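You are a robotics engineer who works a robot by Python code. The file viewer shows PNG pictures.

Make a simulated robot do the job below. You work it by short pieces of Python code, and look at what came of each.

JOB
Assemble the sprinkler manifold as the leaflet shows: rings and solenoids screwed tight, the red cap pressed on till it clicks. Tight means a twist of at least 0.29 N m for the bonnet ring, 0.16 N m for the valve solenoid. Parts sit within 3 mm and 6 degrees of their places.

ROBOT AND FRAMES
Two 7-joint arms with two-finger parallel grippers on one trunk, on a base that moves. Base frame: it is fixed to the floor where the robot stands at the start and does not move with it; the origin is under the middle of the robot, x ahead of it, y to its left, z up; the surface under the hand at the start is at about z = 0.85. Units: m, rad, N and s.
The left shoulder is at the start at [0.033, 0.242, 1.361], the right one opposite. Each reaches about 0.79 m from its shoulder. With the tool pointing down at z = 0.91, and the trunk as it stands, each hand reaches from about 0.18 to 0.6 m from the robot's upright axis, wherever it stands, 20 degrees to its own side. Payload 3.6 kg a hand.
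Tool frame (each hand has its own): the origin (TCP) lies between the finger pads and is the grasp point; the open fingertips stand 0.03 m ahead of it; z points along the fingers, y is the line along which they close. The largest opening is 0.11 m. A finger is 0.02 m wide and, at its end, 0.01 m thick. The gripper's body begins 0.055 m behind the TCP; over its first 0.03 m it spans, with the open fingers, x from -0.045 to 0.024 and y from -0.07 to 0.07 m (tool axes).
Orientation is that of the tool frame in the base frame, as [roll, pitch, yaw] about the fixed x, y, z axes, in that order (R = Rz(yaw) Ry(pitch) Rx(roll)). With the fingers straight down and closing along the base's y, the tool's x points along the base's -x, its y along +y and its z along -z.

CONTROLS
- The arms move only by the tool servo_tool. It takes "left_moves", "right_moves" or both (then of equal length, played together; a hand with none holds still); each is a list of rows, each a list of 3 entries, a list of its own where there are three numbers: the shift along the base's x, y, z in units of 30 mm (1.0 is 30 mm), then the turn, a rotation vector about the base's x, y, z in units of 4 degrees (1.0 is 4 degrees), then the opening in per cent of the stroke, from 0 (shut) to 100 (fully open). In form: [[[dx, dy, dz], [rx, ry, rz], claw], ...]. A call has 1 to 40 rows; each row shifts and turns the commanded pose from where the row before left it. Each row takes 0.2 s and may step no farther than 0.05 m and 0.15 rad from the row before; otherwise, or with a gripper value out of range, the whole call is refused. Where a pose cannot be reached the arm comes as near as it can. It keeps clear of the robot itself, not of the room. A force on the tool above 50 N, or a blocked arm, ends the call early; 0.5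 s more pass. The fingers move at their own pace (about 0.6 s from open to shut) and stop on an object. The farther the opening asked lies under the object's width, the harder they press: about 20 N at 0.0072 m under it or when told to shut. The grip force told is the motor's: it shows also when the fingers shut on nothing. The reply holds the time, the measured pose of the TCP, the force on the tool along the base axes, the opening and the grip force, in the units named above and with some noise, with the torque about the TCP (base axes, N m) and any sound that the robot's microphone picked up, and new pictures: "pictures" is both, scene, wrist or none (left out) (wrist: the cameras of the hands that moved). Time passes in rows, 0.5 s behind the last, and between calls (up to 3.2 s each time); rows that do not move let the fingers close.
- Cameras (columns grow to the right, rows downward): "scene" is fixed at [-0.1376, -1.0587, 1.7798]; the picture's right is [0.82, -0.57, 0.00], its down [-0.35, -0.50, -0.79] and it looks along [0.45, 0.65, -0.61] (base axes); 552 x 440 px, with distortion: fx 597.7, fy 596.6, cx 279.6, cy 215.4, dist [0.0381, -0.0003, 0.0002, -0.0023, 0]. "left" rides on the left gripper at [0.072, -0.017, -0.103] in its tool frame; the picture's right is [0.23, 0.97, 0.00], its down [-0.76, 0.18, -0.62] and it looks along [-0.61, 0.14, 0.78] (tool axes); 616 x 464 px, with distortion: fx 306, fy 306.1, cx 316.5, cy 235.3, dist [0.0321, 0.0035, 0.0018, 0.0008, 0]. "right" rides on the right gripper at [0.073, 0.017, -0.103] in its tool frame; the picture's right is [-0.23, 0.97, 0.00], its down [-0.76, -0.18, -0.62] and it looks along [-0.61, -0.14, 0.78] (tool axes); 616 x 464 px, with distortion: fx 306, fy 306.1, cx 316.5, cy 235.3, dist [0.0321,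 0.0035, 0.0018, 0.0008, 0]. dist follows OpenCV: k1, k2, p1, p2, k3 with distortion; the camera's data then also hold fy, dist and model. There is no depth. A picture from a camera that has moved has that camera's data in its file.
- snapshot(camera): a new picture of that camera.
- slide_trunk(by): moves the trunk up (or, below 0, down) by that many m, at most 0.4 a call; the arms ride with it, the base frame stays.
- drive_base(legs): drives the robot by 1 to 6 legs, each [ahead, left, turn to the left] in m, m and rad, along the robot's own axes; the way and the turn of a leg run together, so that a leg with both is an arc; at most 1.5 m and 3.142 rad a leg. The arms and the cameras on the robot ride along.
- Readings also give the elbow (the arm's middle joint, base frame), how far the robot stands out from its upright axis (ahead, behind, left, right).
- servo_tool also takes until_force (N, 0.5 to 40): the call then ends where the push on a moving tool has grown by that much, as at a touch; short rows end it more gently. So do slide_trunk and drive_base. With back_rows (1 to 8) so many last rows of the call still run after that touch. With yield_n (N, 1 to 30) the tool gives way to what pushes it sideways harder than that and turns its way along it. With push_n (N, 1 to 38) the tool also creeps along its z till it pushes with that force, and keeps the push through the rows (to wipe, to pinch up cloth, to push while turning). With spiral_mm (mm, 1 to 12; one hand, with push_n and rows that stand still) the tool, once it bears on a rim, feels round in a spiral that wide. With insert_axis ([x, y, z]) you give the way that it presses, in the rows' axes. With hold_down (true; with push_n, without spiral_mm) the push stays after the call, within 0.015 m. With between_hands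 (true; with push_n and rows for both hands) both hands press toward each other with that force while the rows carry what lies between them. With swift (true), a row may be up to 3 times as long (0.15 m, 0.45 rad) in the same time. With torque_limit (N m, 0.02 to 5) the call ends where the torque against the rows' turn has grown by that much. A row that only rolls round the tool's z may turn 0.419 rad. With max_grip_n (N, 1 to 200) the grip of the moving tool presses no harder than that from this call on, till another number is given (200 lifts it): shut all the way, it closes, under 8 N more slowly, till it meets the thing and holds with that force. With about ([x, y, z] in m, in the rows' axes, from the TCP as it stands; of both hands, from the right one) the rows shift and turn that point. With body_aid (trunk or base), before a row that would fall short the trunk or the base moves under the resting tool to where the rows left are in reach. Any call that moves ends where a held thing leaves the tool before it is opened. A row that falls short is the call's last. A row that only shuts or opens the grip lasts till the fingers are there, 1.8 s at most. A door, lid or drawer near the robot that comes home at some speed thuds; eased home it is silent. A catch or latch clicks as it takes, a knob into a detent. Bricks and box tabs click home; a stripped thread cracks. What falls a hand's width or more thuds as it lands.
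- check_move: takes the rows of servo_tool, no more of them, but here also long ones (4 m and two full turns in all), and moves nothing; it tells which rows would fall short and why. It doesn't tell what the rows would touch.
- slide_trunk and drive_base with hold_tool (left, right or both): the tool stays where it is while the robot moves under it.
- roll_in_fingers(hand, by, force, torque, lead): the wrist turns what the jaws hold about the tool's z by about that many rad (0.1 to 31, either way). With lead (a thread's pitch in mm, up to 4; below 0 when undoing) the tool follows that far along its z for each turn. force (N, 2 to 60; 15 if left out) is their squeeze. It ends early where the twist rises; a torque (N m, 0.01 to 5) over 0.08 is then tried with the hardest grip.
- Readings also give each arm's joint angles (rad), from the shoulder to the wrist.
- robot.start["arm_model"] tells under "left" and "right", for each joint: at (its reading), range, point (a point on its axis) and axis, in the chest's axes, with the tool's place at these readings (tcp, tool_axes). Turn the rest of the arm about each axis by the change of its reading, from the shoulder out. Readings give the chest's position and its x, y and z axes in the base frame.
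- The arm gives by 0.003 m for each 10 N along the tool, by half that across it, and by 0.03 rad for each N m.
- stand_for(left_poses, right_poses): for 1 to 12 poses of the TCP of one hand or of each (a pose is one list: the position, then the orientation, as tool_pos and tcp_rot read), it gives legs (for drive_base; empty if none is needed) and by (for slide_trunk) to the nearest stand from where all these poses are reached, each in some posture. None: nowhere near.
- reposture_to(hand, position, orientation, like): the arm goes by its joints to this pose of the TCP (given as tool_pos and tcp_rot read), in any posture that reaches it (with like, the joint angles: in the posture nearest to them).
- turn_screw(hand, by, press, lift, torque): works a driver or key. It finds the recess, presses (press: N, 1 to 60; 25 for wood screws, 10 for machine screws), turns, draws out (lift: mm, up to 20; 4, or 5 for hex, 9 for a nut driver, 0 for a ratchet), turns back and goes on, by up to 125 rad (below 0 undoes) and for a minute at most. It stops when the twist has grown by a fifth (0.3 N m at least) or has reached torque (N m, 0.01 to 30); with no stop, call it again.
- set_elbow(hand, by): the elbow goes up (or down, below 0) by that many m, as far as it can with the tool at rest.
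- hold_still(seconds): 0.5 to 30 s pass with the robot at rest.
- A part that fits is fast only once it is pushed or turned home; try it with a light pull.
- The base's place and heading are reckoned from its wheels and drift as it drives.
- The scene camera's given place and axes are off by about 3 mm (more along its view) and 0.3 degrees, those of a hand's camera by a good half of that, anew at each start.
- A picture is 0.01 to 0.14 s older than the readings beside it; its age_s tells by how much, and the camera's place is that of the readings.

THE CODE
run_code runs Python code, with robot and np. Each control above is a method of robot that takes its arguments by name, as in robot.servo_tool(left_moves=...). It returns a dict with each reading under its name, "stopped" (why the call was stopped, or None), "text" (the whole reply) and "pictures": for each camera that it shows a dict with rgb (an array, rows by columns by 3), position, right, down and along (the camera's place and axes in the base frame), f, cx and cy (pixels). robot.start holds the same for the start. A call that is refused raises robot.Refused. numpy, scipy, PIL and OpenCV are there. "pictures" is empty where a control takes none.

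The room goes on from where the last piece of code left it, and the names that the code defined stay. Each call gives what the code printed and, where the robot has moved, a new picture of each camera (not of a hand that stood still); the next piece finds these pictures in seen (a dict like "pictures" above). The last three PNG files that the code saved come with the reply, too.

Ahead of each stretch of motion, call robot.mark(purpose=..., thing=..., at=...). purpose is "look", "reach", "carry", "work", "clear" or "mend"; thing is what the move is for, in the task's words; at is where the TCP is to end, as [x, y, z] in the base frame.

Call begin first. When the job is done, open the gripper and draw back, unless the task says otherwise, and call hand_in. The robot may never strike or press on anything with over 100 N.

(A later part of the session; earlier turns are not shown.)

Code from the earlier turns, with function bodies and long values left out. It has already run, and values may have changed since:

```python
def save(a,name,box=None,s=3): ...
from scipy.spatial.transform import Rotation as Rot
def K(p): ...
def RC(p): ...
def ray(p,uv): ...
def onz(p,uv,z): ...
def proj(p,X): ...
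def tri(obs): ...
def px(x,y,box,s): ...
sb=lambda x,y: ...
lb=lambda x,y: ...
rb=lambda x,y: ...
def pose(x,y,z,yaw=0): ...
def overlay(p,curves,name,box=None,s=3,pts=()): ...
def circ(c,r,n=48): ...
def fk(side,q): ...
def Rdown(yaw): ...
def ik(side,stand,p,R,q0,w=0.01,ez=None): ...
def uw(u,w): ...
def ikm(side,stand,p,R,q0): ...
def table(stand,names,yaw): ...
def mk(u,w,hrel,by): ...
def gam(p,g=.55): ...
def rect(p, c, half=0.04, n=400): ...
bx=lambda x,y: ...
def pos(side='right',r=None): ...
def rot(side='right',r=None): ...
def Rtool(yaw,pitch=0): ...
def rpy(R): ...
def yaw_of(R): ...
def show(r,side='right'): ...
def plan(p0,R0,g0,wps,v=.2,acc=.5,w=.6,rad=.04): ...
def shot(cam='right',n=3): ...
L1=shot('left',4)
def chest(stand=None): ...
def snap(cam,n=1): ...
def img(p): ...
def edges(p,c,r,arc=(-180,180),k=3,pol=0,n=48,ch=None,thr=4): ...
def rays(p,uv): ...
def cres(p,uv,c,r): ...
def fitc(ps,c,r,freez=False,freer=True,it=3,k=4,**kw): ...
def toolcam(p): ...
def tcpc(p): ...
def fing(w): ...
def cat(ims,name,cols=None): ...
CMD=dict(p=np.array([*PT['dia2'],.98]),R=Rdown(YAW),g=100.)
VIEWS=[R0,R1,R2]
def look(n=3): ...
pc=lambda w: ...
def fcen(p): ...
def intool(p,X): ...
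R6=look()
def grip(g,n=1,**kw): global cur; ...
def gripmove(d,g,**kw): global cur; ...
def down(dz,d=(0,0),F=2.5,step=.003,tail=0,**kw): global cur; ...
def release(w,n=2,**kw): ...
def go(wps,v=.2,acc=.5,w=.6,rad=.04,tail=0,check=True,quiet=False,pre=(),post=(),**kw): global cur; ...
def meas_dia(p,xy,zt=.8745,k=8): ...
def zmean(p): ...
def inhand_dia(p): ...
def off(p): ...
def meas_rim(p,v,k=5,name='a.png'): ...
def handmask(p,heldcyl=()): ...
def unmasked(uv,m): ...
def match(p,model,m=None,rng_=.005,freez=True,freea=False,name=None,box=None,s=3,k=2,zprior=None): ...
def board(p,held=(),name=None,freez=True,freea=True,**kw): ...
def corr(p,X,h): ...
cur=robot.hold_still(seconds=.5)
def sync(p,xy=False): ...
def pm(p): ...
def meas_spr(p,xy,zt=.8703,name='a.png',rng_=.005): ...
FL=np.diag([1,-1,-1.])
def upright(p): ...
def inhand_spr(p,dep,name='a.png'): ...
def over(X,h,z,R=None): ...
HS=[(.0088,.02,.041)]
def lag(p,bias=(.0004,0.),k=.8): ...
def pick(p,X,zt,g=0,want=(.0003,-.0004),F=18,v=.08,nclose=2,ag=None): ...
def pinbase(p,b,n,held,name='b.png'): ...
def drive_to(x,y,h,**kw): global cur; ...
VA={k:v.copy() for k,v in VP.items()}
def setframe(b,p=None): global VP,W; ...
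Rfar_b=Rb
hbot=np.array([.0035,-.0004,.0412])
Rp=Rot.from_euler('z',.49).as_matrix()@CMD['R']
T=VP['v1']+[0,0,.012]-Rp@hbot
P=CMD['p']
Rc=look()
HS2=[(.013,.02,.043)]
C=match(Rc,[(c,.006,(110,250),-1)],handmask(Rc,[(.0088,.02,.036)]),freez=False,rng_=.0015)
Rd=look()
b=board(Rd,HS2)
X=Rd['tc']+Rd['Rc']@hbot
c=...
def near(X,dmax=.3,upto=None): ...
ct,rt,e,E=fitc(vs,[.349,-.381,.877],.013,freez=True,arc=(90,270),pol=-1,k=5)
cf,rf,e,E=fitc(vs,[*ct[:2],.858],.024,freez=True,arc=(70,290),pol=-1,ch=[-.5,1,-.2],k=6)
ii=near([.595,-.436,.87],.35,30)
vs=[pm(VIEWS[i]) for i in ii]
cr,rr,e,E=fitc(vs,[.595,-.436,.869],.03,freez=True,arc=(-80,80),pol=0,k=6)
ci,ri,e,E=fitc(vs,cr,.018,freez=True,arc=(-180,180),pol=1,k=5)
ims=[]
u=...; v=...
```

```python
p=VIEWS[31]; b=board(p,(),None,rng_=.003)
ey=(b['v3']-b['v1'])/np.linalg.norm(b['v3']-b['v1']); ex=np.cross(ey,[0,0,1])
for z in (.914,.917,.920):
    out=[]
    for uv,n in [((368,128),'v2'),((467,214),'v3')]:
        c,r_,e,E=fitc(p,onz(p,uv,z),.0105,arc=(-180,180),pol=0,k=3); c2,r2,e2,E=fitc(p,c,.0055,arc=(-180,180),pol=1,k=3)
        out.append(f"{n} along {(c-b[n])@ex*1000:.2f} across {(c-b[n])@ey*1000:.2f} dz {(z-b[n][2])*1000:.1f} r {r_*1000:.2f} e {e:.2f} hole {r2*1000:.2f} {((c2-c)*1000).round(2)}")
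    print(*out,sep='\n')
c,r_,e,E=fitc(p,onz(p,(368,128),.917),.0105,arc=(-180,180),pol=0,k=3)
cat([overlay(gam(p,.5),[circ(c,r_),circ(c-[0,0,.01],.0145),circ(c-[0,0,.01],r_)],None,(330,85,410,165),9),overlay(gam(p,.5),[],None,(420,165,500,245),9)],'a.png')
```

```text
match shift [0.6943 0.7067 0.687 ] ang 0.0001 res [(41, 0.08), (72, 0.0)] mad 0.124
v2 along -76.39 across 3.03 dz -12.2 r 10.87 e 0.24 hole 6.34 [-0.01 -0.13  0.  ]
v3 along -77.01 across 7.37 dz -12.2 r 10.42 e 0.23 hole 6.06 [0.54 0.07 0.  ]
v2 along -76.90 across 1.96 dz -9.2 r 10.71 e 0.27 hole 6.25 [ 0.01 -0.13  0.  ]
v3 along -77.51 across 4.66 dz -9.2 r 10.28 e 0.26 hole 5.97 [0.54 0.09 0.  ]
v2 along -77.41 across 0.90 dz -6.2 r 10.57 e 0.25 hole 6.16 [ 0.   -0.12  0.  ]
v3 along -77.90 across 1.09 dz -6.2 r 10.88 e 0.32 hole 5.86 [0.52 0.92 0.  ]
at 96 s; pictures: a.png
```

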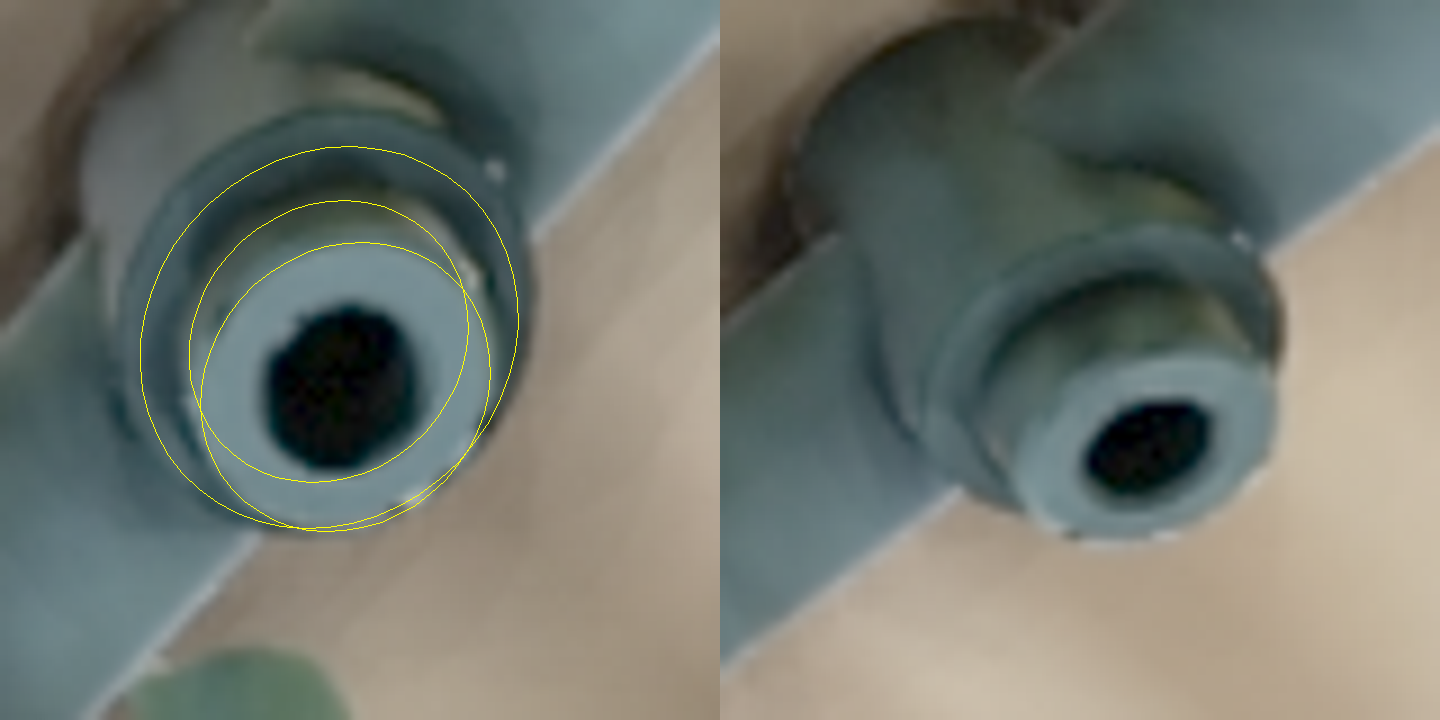

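```python
def addports(D):
    ey=(D['v3']-D['v1'])/np.linalg.norm(D['v3']-D['v1']); ex=np.cross(ey,[0,0,1])
    for i in '123': D['p'+i]=D['v'+i]-.0779*ex-[0,0,.004]
    return D
addports(VA); VP={k:W(v) for k,v in VA.items()}
COVER={}   # what tops each valve or port now
def board(p,held=(),name=None,freez=True,freea=True,skip=(),box=(0,0,616,300),**kw):
    model=[(VP['v2'],.025,(0,1),0)]
    for n in ('v1','v2','v3'):
        if n not in COVER and n not in skip: model.append((VP[n],.025,(-180,180),0))
    for n in ('p1','p2','p3'):
        if n in skip: continue
        if COVER.get(n)=='pl': model+=[(VP[n],.0109,(90,270),0)]
        elif n not in COVER: model+=[(VP[n],.0109,(-180,180),0),(VP[n],.0059,(-180,180),1)]
    model[0]=(VP['v2'],.025,(170,176),0)
    C=match(p,model,handmask(p,held),freez=freez,freea=freea,name=name,box=box,s=2.5,**kw)
    a=np.arctan2(*(C[-1]-C[0])[1::-1])-np.arctan2(*(model[-1][0]-model[0][0])[1::-1]) if np.linalg.norm((C[-1]-C[0])[:2])>.01 else 0
    return {k:C[0]+Rot.from_euler('z',a).apply(v-VP['v2']) for k,v in VP.items()}
b=board(VIEWS[31],(),None,rng_=.003)
robot.mark(purpose='clear',thing='third spring',at=list(CMD['p']+[0,0,.03]))
grip(pc(.023),1)
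B1=W([.6135,.083,.8795]); YB=.65
robot.mark(purpose='reach',thing='first bonnet',at=[B1[0],B1[1],.893])
P=CMD['p']; T=np.array([B1[0],B1[1],.932])
go([(P+[0,0,.04],None,pc(.024)),(T+[0,0,.055],Rdown(YB),pc(.052)),(T,None,None)],v=.16,rad=.03,tail=1)
Ra=look(); sync(Ra)
def meas_bon(p,xy,zt=.8795,name='a.png',rng_=.007,freez=False):
    x,y=xy
    C=match(p,[([x,y,zt],.0137,(70,290),-1),([x,y,zt-.004],.0175,(-70,70),0),([x,y,zt-.0235],.0247,(110,250),0)],handmask(p),freez=freez,rng_=rng_,name=name,box=(240,80,400,230),s=6)
    print('   bonnet',C[0],'tool',intool(p,C[0])); return C[0]
cb=meas_bon(Ra,B1[:2])
```

```text
match shift [0.8924 0.6832 0.5609] ang -0.0012 res [(1, 0.15), (72, 0.0), (41, 0.15), (23, -0.08), (72, -0.4), (72, 0.15), (67, -0.42), (72, -0.1)] mad 0.237
t96.9 stop=None pos=[0.4331 0.0589 0.9606] yaw=0.139 z=[ 0.207  0.026 -0.978] F=[0.3, 0.4, 0.3] M=[-0.03, 0.05, 0.01] w=0.0225 gf=0.1
   q [1.093, 0.689, -1.386, 2.241, 1.705, -2.213, 2.738] el [0.523, -0.2061, 1.1227] chest [0.0801, -0.0118, 1.2606]
    right joints allow a turn about the tool's z of : [0.175, -5.934]
    right_mean force : [0.0, -0.23, 0.36]
t99.6 stop=None pos=[0.6091 0.0913 0.9299] yaw=0.650 z=[ 0.001 -0.003 -1.   ] F=[0.2, 0.5, 0.4] M=[0.02, 0.0, 0.03] w=0.0521 gf=0.0
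   q [1.016, 0.586, -0.997, 1.443, 1.714, -2.047, 1.353] el [0.5135, -0.1808, 1.1101] chest [0.0788, -0.0114, 1.262]
    right joints allow a turn about the tool's z of : [1.571, -4.363]
   cam-tcp [0.6105 0.0905 0.9293] -cmd [-2.26    2.1447 -2.7045] read-cmd [-3.6177  2.9524 -2.1   ] zc [-0.0006 -0.0022 -1.    ]
   match shift [1.3914 2.1436 0.    ] ang 0.0 res [(41, 0.25), (28, 0.18), (28, -0.0)] mad 0.254
   bonnet [0.6141 0.0905 0.8795] tool [-0.003  -0.0021  0.0498]
at 100 s; pictures: scene, right, a.png
```

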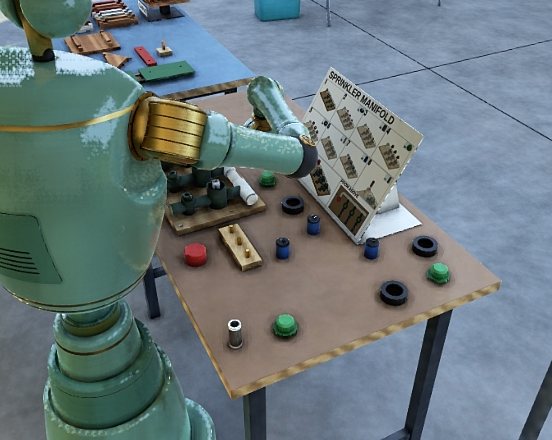

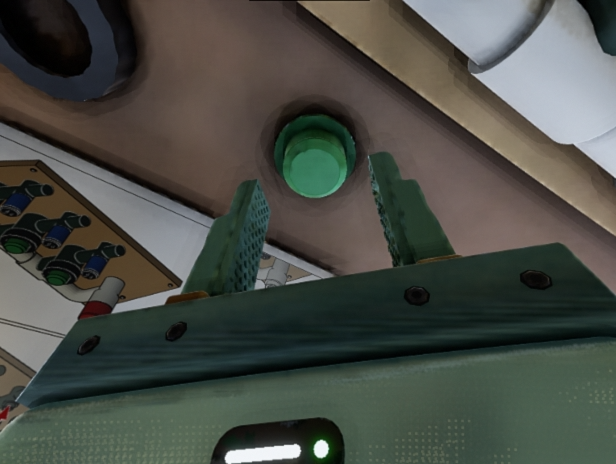

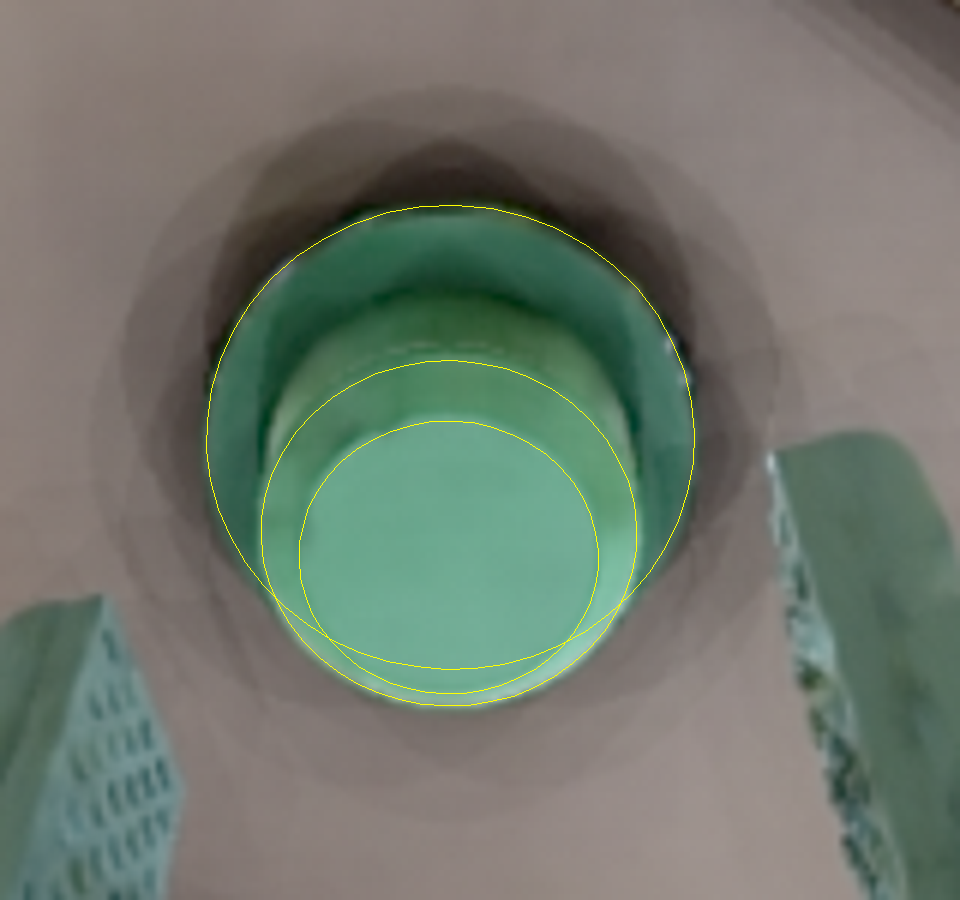

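```python
def board(p,held=(),name=None,freez=True,freea=True,skip=(),box=(0,0,616,300),**kw):
    model=[(VP['v2'],.025,(170,176),0)]
    for n in ('v1','v2','v3'):
        if n not in COVER and n not in skip: model.append((VP[n],.025,(-180,180),0))
    for n in ('p1','p2','p3'):
        if n in skip: continue
        if COVER.get(n)=='pl': model+=[(VP[n],.0105,(90,270),0)]
        elif n not in COVER: model+=[(VP[n],.0105,(-180,180),0),(VP[n],.0059,(-180,180),1)]
    C=match(p,model,handmask(p,held),freez=freez,freea=freea,name=name,box=box,s=2.5,**kw)
    a=np.arctan2(*(C[-1]-C[0])[1::-1])-np.arctan2(*(model[-1][0]-model[0][0])[1::-1]) if np.linalg.norm((C[-1]-C[0])[:2])>.01 else 0
    return {k:C[0]+Rot.from_euler('z',a).apply(v-VP['v2']) for k,v in VP.items()}
def lag(p,bias=(0,0),k=.4): return np.clip(k*(off(p)[:2]-np.array(bias)),-.0008,.0008)
pick(Ra,cb,.8935,F=20)
Rb=look(); sync(Rb,True)
def inhand_bon(p,dep,name='c.png'):
    f=upright(p)
    C=match(f,[([0,0,-dep],.0139,(70,290),-1),([0,0,-dep-.004],.0177,(-50,50),0),([0,0,-dep-.0235],.0247,(130,230),0)],handmask(p),freez=False,rng_=.004,name=name,box=(240,110,400,250),s=5)
    print('   in hand',FL@C[0]); return FL@C[0]
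dep=zmean(Rb)-.8795; h=inhand_bon(Rb,dep)
assert 0.031<cur['right_grip_width']<0.038
robot.mark(purpose='carry',thing='first bonnet onto the far valve',at=[*VP['v3'][:2],.962])
P=CMD['p']; T=over(VP['v3'],h,.985)
go([(P+[0,0,.085],None,0),(T+[0.02,-.03,.03],None,0),(T+[0,0,.025],None,0),(T,None,0)],v=.18,rad=.03,tail=1)
Rc=look(); sync(Rc)
HB=[(.025,dep+.019,dep+.03),(.018,dep,dep+.02)]
b=board(Rc,HB,'a.png',rng_=.005); print(intool(Rc,b['v3'])); h=inhand_bon(Rc,dep,None)
```

```text
shift [  2.9986   1.3896 -36.0977]
t101.6 stop=None pos=[0.6135 0.0891 0.8941] yaw=0.651 z=[ 0.002 -0.001 -1.   ] F=[0.1, 0.4, -0.7] M=[-0.01, 0.0, -0.02] w=0.0347 gf=19.5
   q [0.962, 0.559, -0.99, 1.37, 1.606, -1.944, 1.251] el [0.5055, -0.1778, 1.0961] chest [0.0789, -0.0114, 1.262]
    right joints allow a turn about the tool's z of : [1.745, -4.189]
    right_mean force : [-0.02, -0.25, -0.06]
   cam-tcp [0.6149 0.0896 0.8955] -cmd [-0.8631 -0.1265  1.9869] read-cmd [-2.2162 -0.6372  0.6   ] zc [-0.0004  0.0004 -1.    ]
   match shift [-0.8291  0.3571  0.    ] ang 0.0 res [(34, 0.01), (20, 0.44), (16, 0.19)] mad 0.237
   in hand [-0.0008 -0.0004  0.0153]
t104.4 stop=None pos=[0.468  0.278  0.9857] yaw=0.651 z=[ 0.002 -0.001 -1.   ] F=[0.4, 0.2, -0.5] M=[-0.03, -0.04, -0.04] w=0.0347 gf=20.3
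   q [1.262, 0.047, -1.201, 1.175, 1.791, -2.121, 1.735] el [0.467, -0.0111, 1.1477] chest [0.0789, -0.0112, 1.2617]
    right joints allow a turn about the tool's z of : [1.222, -4.712]
   cam-tcp [0.469  0.2779 0.9849] -cmd [ 1.294   0.6432 -0.1069] read-cmd [0.2479 0.6952 0.7   ] zc [ 0.0024  0.0009 -1.    ]
   match shift [-0.9276  0.6     0.1114] ang -0.0016 res [(1, -0.18), (43, -0.0), (29, 0.1), (41, -0.04), (36, 0.17)] mad 0.14
[0.001  0.0009 0.0593]
   match shift [-0.5333  0.3419  0.    ] ang 0.0 res [(36, -0.14), (19, -0.38), (20, 0.07)] mad 0.136
   in hand [-0.0005 -0.0003  0.0153]
at 104 s; pictures: scene, right, c.png, a.png
```

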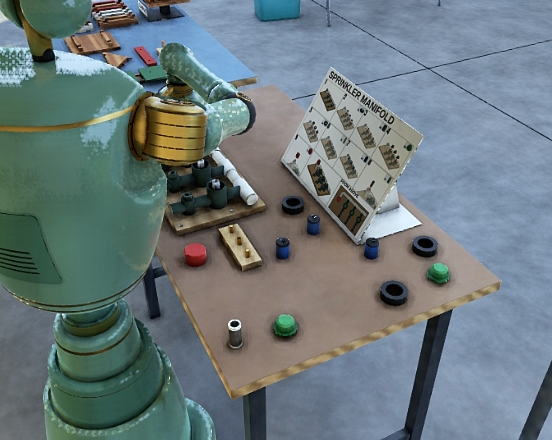

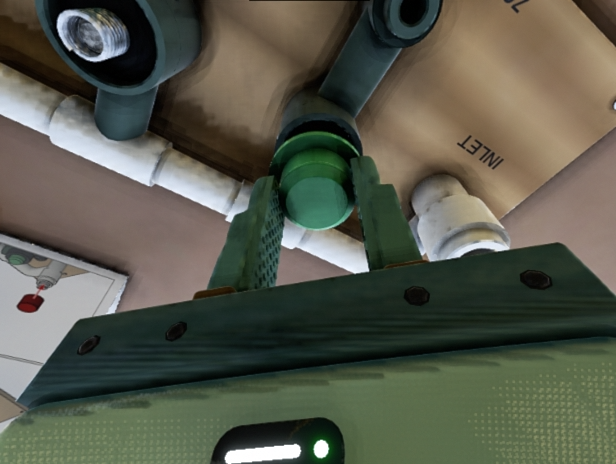

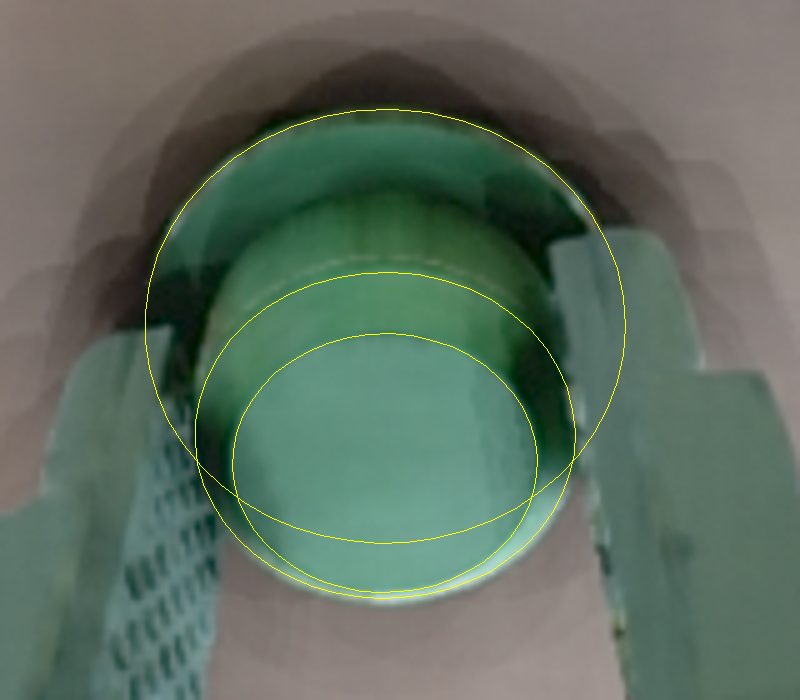

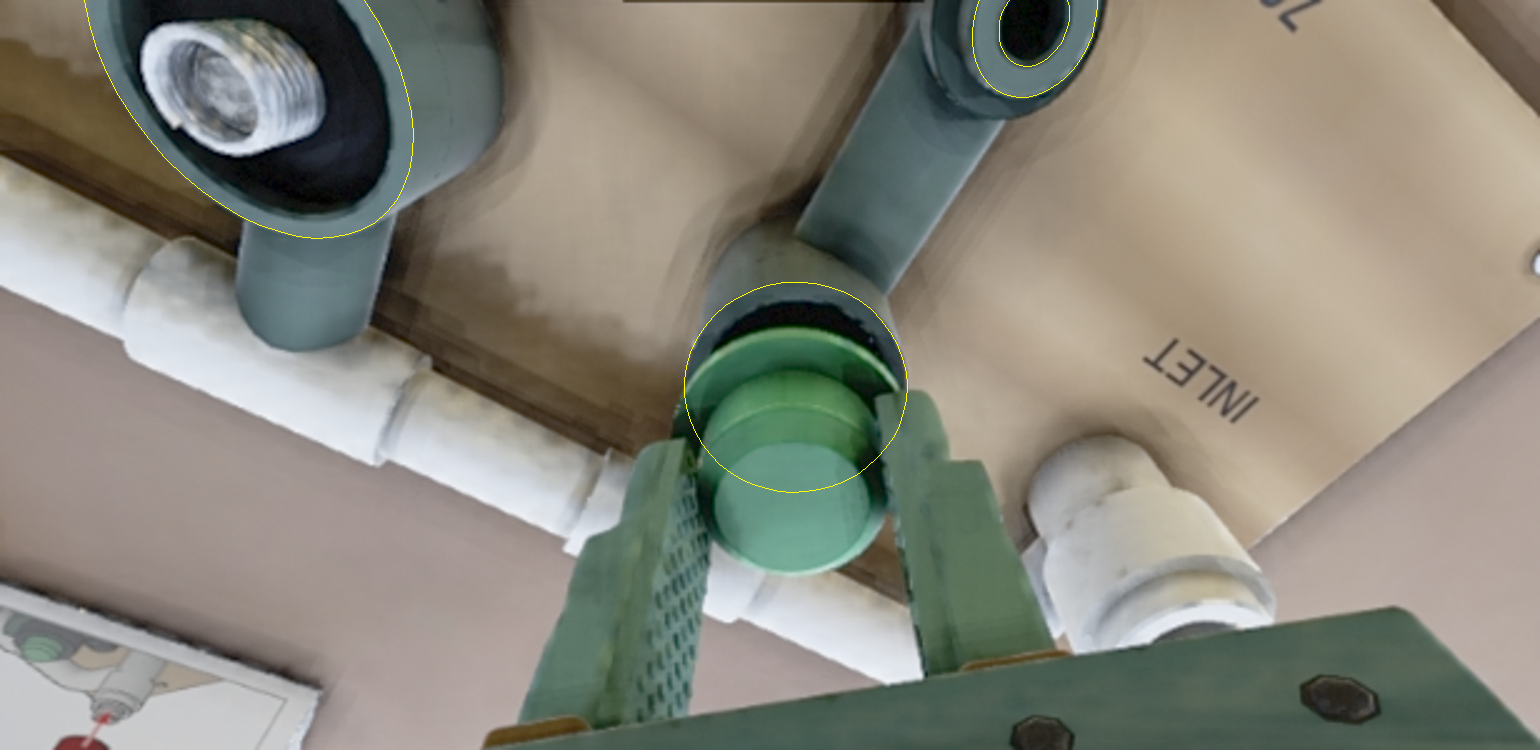

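```python
down(.025,corr(Rc,b['v3'],(-.0006,-.0003))+lag(Rc),F=5,step=.0025)
Rd=look(); sync(Rd); b=board(Rd,HB,'a.png',skip=('v3',)); print(intool(Rd,b['v3'])); inhand_bon(Rd,dep,None)
L=shot('left',3); u,v=proj(L,VP['v3'])[0].astype(int); overlay(gam(L,.6),[],None,(u-60,v-40,u+40,v+40),9).rotate(180).save('b.png')
```

```text
corr [-1.9713 -0.0282]
t105.8 stop=stopped in row 5 (right hand): the force on the tool changed by as much as was asked; the commanded pose now lies on the row's line, as far along as the tool got pos=[0.466  0.2783 0.9779] yaw=0.651 z=[ 0.001 -0.003 -1.   ] F=[0.3, 0.0, 0.4] M=[-0.03, 0.02, 0.0] w=0.0347 gf=20.0
   q [1.25, 0.04, -1.204, 1.166, 1.773, -2.105, 1.724] el [0.4665, -0.0114, 1.1434] chest [0.0789, -0.0113, 1.2617]
    right joints allow a turn about the tool's z of : [1.396, -4.712]
    stopped in row 5 (right hand) : the force on the tool changed by as much as was asked; the commanded pose now lies on the row's line, as far along as the tool got
   went [-2.   0.3 -7.8]
   cam-tcp [0.4677 0.2791 0.978 ] -cmd [1.5709 1.5807 0.5359] read-cmd [-0.0892  0.7557  0.4035] zc [ 0.0009 -0.001  -1.    ]
   match shift [0.1386 0.9405 0.2861] ang -0.0011 res [(1, -0.0), (46, -0.01), (46, -0.07), (48, 0.07)] mad 0.126
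[-0.0006 -0.0012  0.0522]
   match shift [-0.5763  0.3244  0.    ] ang 0.0 res [(36, -0.09), (19, -0.38), (20, 0.1)] mad 0.135
   in hand [-0.0006 -0.0003  0.0153]
at 106 s; pictures: scene, right, a.png, b.png
```

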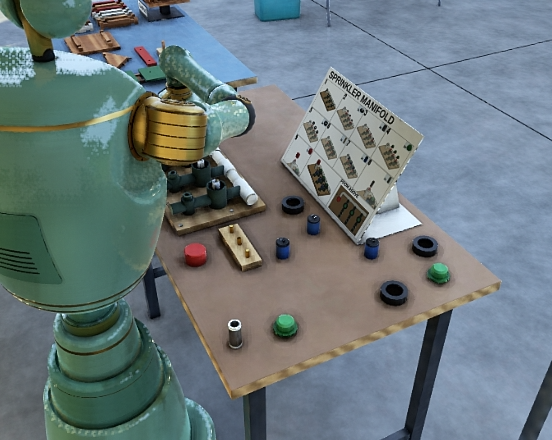

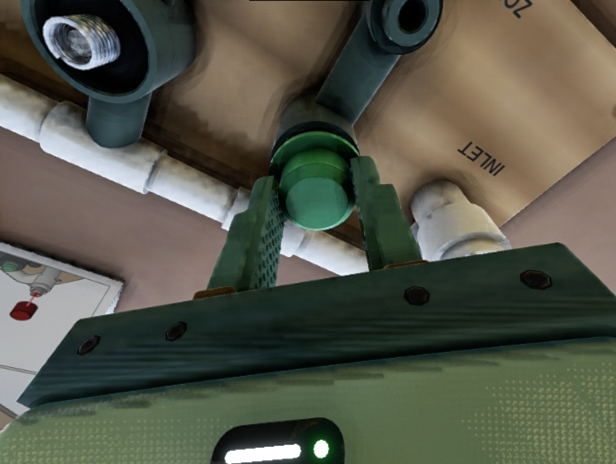

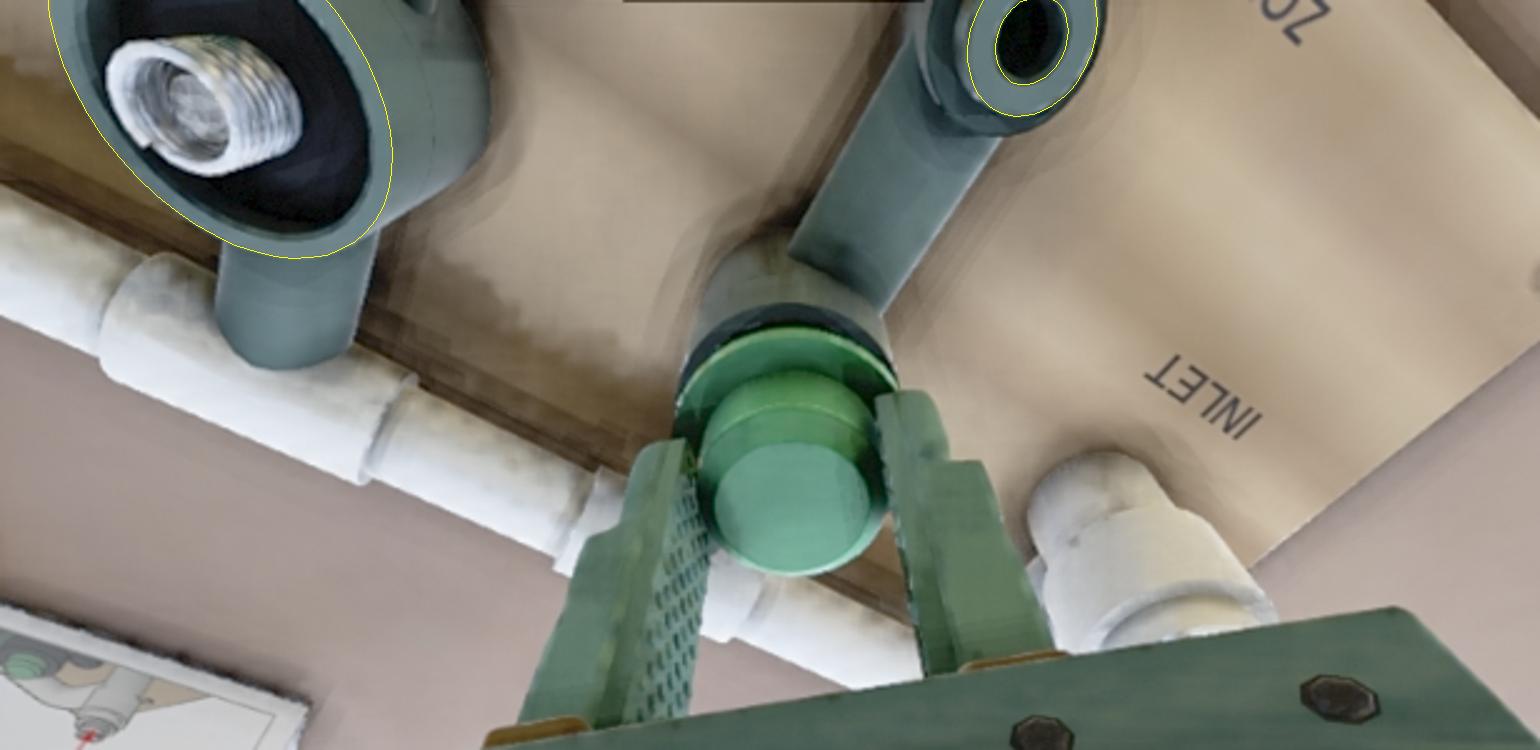

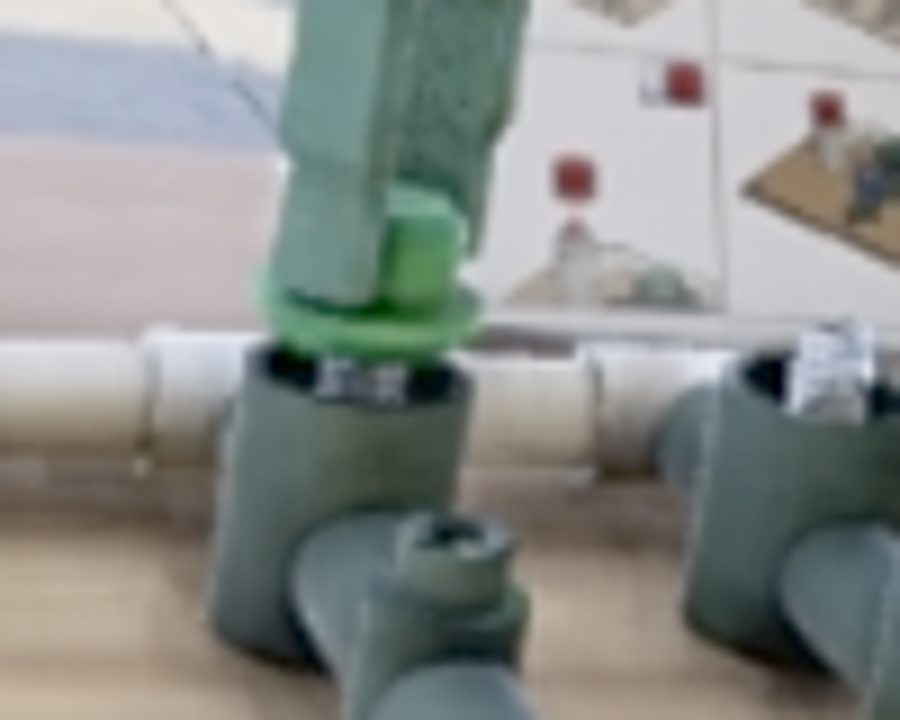

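```python
d=Rd['Rc']@np.array([0,-.0013,0])
down(.017,d[:2],F=5,step=.002)
Rd=look(); sync(Rd); b=board(Rd,HB,'a.png',skip=('v3',)); print(intool(Rd,b['v3'])); inhand_bon(Rd,dep,None)
L=shot('left',3); u,v=proj(L,VP['v3'])[0].astype(int); overlay(gam(L,.6),[],None,(u-60,v-40,u+40,v+40),9).rotate(180).save('b.png')
```

```text
t106.9 stop=stopped in row 3 (right hand): the force on the tool changed by as much as was asked; the commanded pose now lies on the row's line, as far along as the tool got pos=[0.4681 0.2781 0.9786] yaw=0.651 z=[ 0.002 -0.001 -1.   ] F=[-0.1, -0.6, -0.5] M=[0.04, 0.01, -0.03] w=0.0347 gf=20.6
   q [1.25, 0.042, -1.204, 1.166, 1.772, -2.103, 1.721] el [0.4626, -0.0114, 1.1426] chest [0.0789, -0.0112, 1.2617]
    right joints allow a turn about the tool's z of : [1.396, -4.712]
    stopped in row 3 (right hand) : the force on the tool changed by as much as was asked; the commanded pose now lies on the row's line, as far along as the tool got
   went [ 2.1 -0.2  0.7]
   cam-tcp [0.4689 0.279  0.9769] -cmd [ 2.0689  2.4821 -1.7267] read-cmd [ 1.2228  1.5897 -0.0662] zc [ 0.0016  0.0011 -1.    ]
   match shift [ 0.6962  1.2162 -0.0407] ang -0.002 res [(1, -0.09), (46, -0.08), (44, -0.05), (47, 0.08)] mad 0.136
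[-0.0002 -0.0006  0.0515]
   match shift [-0.5773  0.3244  0.    ] ang 0.0 res [(36, -0.09), (19, 0.39), (20, 0.1)] mad 0.142
   in hand [-0.0006 -0.0003  0.0153]
at 107 s; pictures: scene, a.png, b.png
```

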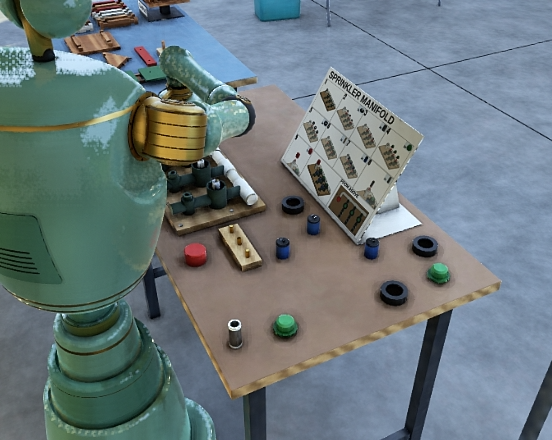

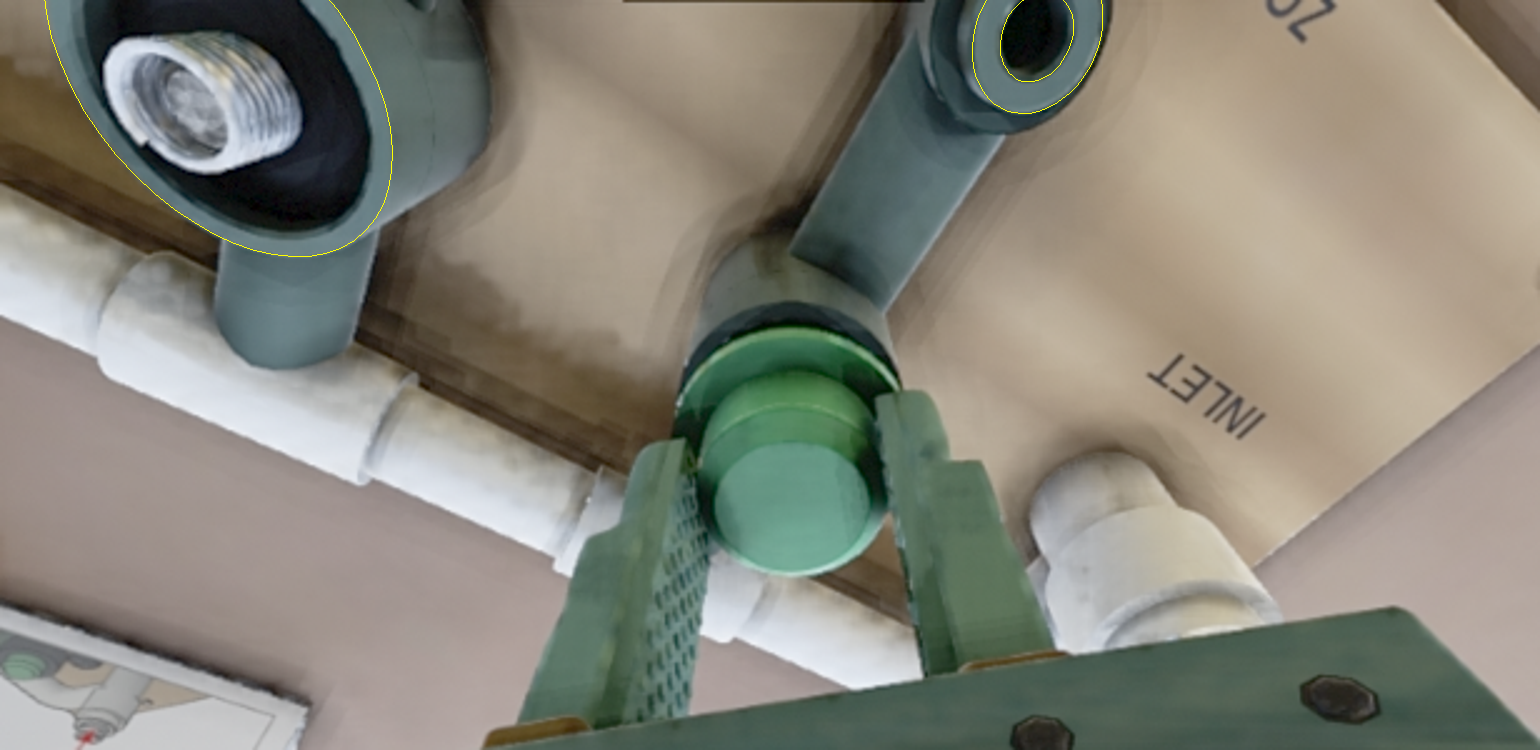

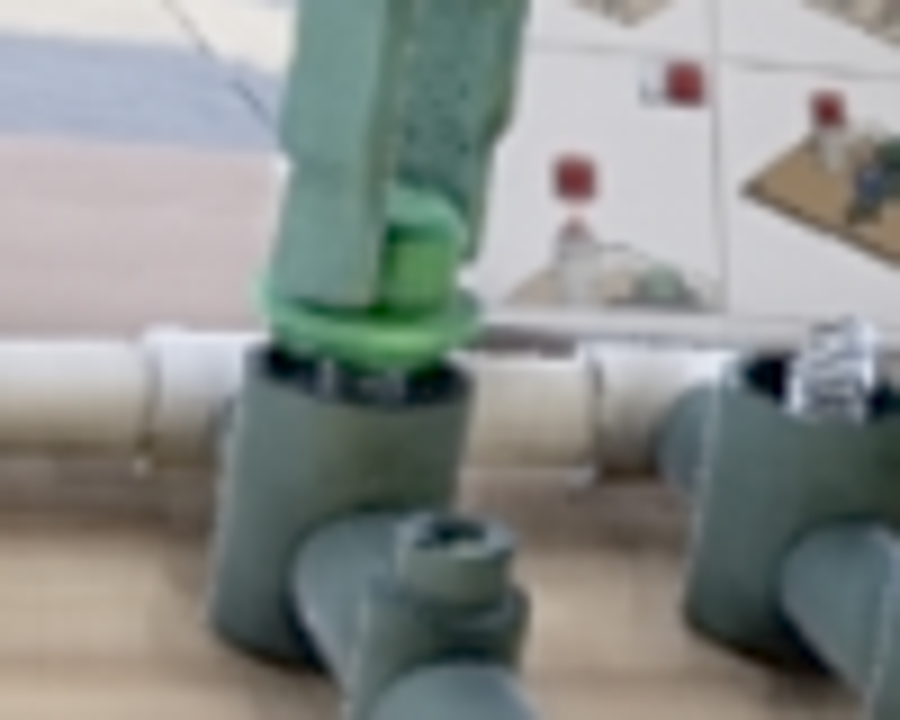

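```python
def sproff(p,b,n,name=None):
    c=b[n]+[0,0,.0121]
    C=match(p,[(c,.0086,(-110,110),0),(c,.0066,(100,260),1),(c-[0,0,.0195],.0085,(110,250),-1)],handmask(p),freez=False,rng_=.003)
    u,v=proj(p,c-[0,0,.008])[0].astype(int)
    print('   spring',n,(C[0]-c)*1000)
    return C[0]-c,overlay(gam(p,.7),[circ(C[0],.0086),circ(C[0],.0066),circ(C[2],.0085)],None,(u-45,v-40,u+45,v+40),6)
VPs=VP; VP=VA; ims=[]
for i,n in [(28,'v3'),(29,'v3'),(30,'v2')]:
    bb=board(VIEWS[i],HS); o,im=sproff(VIEWS[i],bb,n); ims.append(im)
VP=VPs
for i,n in [(34,'v2'),(len(VIEWS)-3,'v2'),(len(VIEWS)-1,'v2')]:
    bb=board(VIEWS[i],HB,skip=('v3',)); o,im=sproff(VIEWS[i],bb,n); ims.append(im)
cat(ims,'a.png',3)
L=shot('left',10); u,v=proj(L,VP['v3'])[0].astype(int); overlay(gam(L,.6),[],None,(u-25,v-15,u+25,v+30),20).rotate(180).save('b.png')
```

```text
match shift [-0.1476  0.6515  0.0093] ang -0.0003 res [(1, 0.09), (72, -0.04), (40, -0.0), (72, 0.08), (16, 0.33)] mad 0.093
   match shift [ 1.078  -0.0366  0.    ] ang 0.0 res [(44, -0.05), (31, 0.1), (26, -0.21)] mad 0.258
   spring v3 [ 1.078  -0.0366  0.    ]
   match shift [ 0.335   0.1458 -0.458 ] ang -0.0008 res [(1, 0.0), (72, -0.04), (37, 0.0), (66, 0.06), (7, 0.39)] mad 0.07
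   match shift [ 1.169  -0.1041  0.    ] ang 0.0 res [(44, -0.05), (32, -0.0), (28, -0.12)] mad 0.269
   spring v3 [ 1.169  -0.1041  0.    ]
   match shift [-0.289  -0.0291  0.2828] ang 0.0005 res [(1, 0.06), (70, 0.03), (70, 0.0), (30, -0.0)] mad 0.067
   match shift [ 0.8351 -0.8948  0.    ] ang 0.0 res [(44, 0.07), (32, 0.13), (23, -0.35)] mad 0.132
   spring v2 [ 0.8351 -0.8948  0.    ]
   match shift [-0.5809  0.9847 -0.5326] ang 0.003 res [(1, 0.14), (35, -0.0), (68, -0.0)] mad 0.086
   match shift [ 1.2832 -0.6965  0.    ] ang 0.0 res [(44, -0.16), (29, 0.06), (28, -0.09)] mad 0.217
   spring v2 [ 1.2832 -0.6965  0.    ]
   match shift [-0.8643  0.6198  0.1029] ang -0.0019 res [(1, -0.19), (43, -0.0), (41, -0.11), (36, 0.12)] mad 0.122
   match shift [ 0.8201 -1.3621  0.    ] ang 0.0 res [(44, 0.18), (32, 0.22), (26, -0.14)] mad 0.181
   spring v2 [ 0.8201 -1.3621  0.    ]
   match shift [ 0.6962  1.2162 -0.0407] ang -0.002 res [(1, -0.09), (46, -0.08), (44, -0.05), (47, 0.08)] mad 0.136
   match shift [ 0.8425 -1.3869  0.    ] ang 0.0 res [(44, 0.2), (32, 0.13), (26, -0.11)] mad 0.172
   spring v2 [ 0.8425 -1.3869  0.    ]
at 107 s; pictures: a.png, b.png
```

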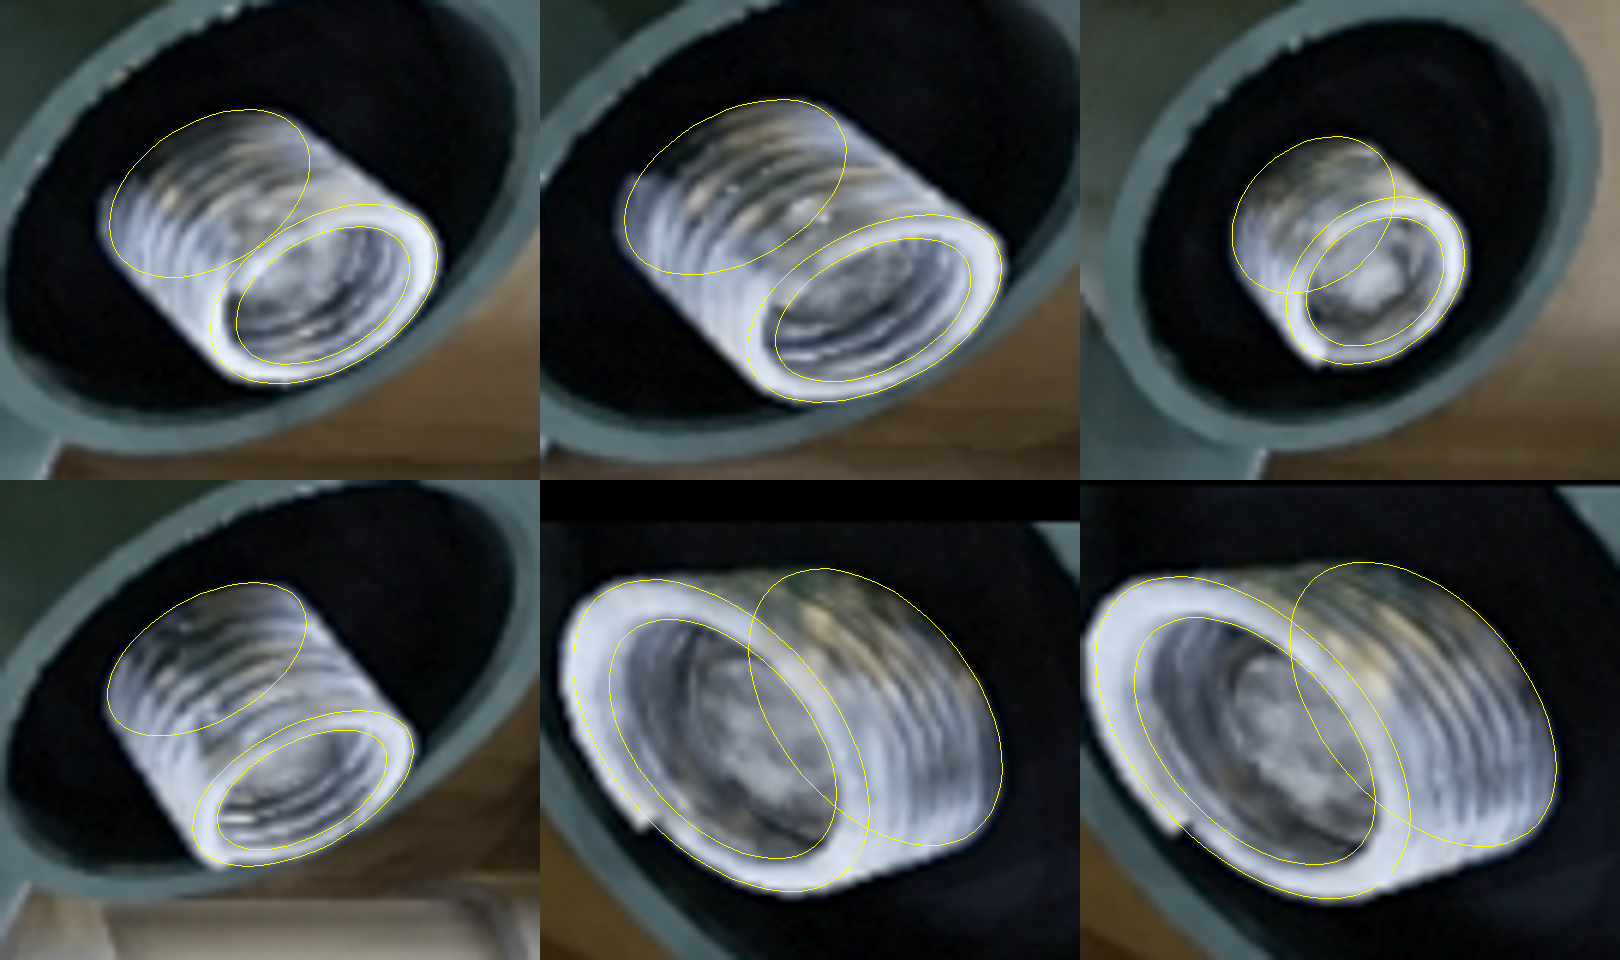

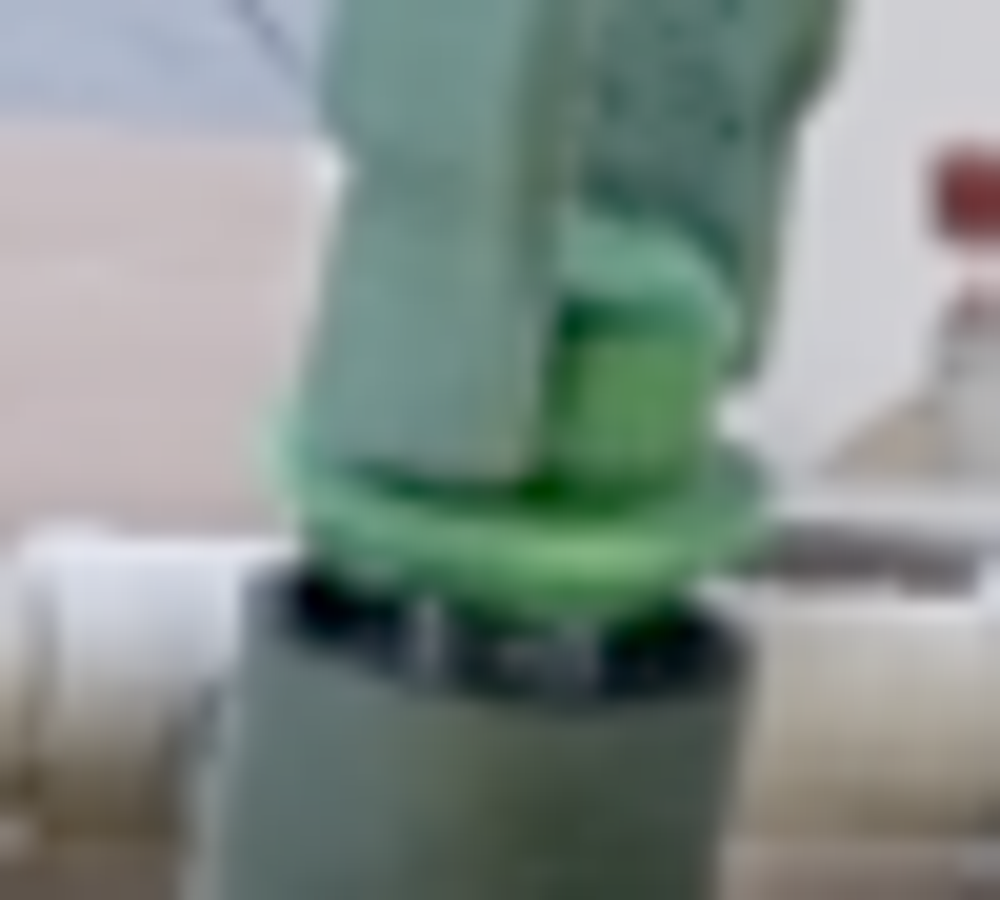

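```python
robot.mark(purpose='work',thing='first bonnet onto the far valve',at=[*VP['v3'][:2],.964])
def spiral(mm=3,F=8,n=2,**kw):
    global cur
    p0=pos().copy(); r=robot.servo_tool(right_moves=[[[0,0,0],[0,0,0],CMD['g']]]*n,push_n=F,spiral_mm=mm,**kw); cur=r; show(r); print('   went',(pos()-p0)*1000); CMD['p']=pos().copy(); return r
r=spiral(3,8)
Rd=look(); sync(Rd,True); b=board(Rd,HB,'a.png',skip=('v3',)); print(intool(Rd,b['v3'])); inhand_bon(Rd,dep,None)
L=shot('left',3); u,v=proj(L,VP['v3'])[0].astype(int); overlay(gam(L,.6),[],None,(u-60,v-40,u+40,v+40),9).rotate(180).save('b.png')
```

```text
t114.5 stop=stopped in row 2 (right hand): it sank and bears again, or is held from two sides; the commanded pose is now the measured one pos=[0.4661 0.276  0.9644] yaw=0.672 z=[ 0.001  0.023 -1.   ] F=[0.2, 5.0, 2.2] M=[0.16, 0.01, 0.04] w=0.0347 gf=20.0
   q [1.216, 0.063, -1.204, 1.194, 1.721, -2.054, 1.672] el [0.4657, -0.0169, 1.133] chest [0.0788, -0.0111, 1.2616]
    right joints allow a turn about the tool's z of : [1.396, -4.712]
    the right tool went since the first touch : [-0.0008, -0.0021, 0.0005]
    stopped in row 2 (right hand) : it sank and bears again, or is held from two sides; the commanded pose is now the measured one
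    right_mean force : [-0.63, 0.41, 6.58]
   went [ -2.   -2.1 -14.2]
   cam-tcp [0.469  0.276  0.9646] -cmd [ 2.8671 -0.034   0.2246] read-cmd [0. 0. 0.] zc [ 0.001   0.0227 -0.9997]
   match shift [0.8102 0.869  0.4372] ang -0.0022 res [(1, -0.01), (41, -0.01), (49, 0.11), (51, 0.06)] mad 0.129
[-0.0015  0.0008  0.0387]
   match shift [-0.8288  0.3978  0.    ] ang 0.0 res [(36, 0.09), (19, 0.82), (20, -0.0)] mad 0.136
   in hand [-0.0008 -0.0004  0.0153]
at 115 s; pictures: scene, right, a.png, b.png
```

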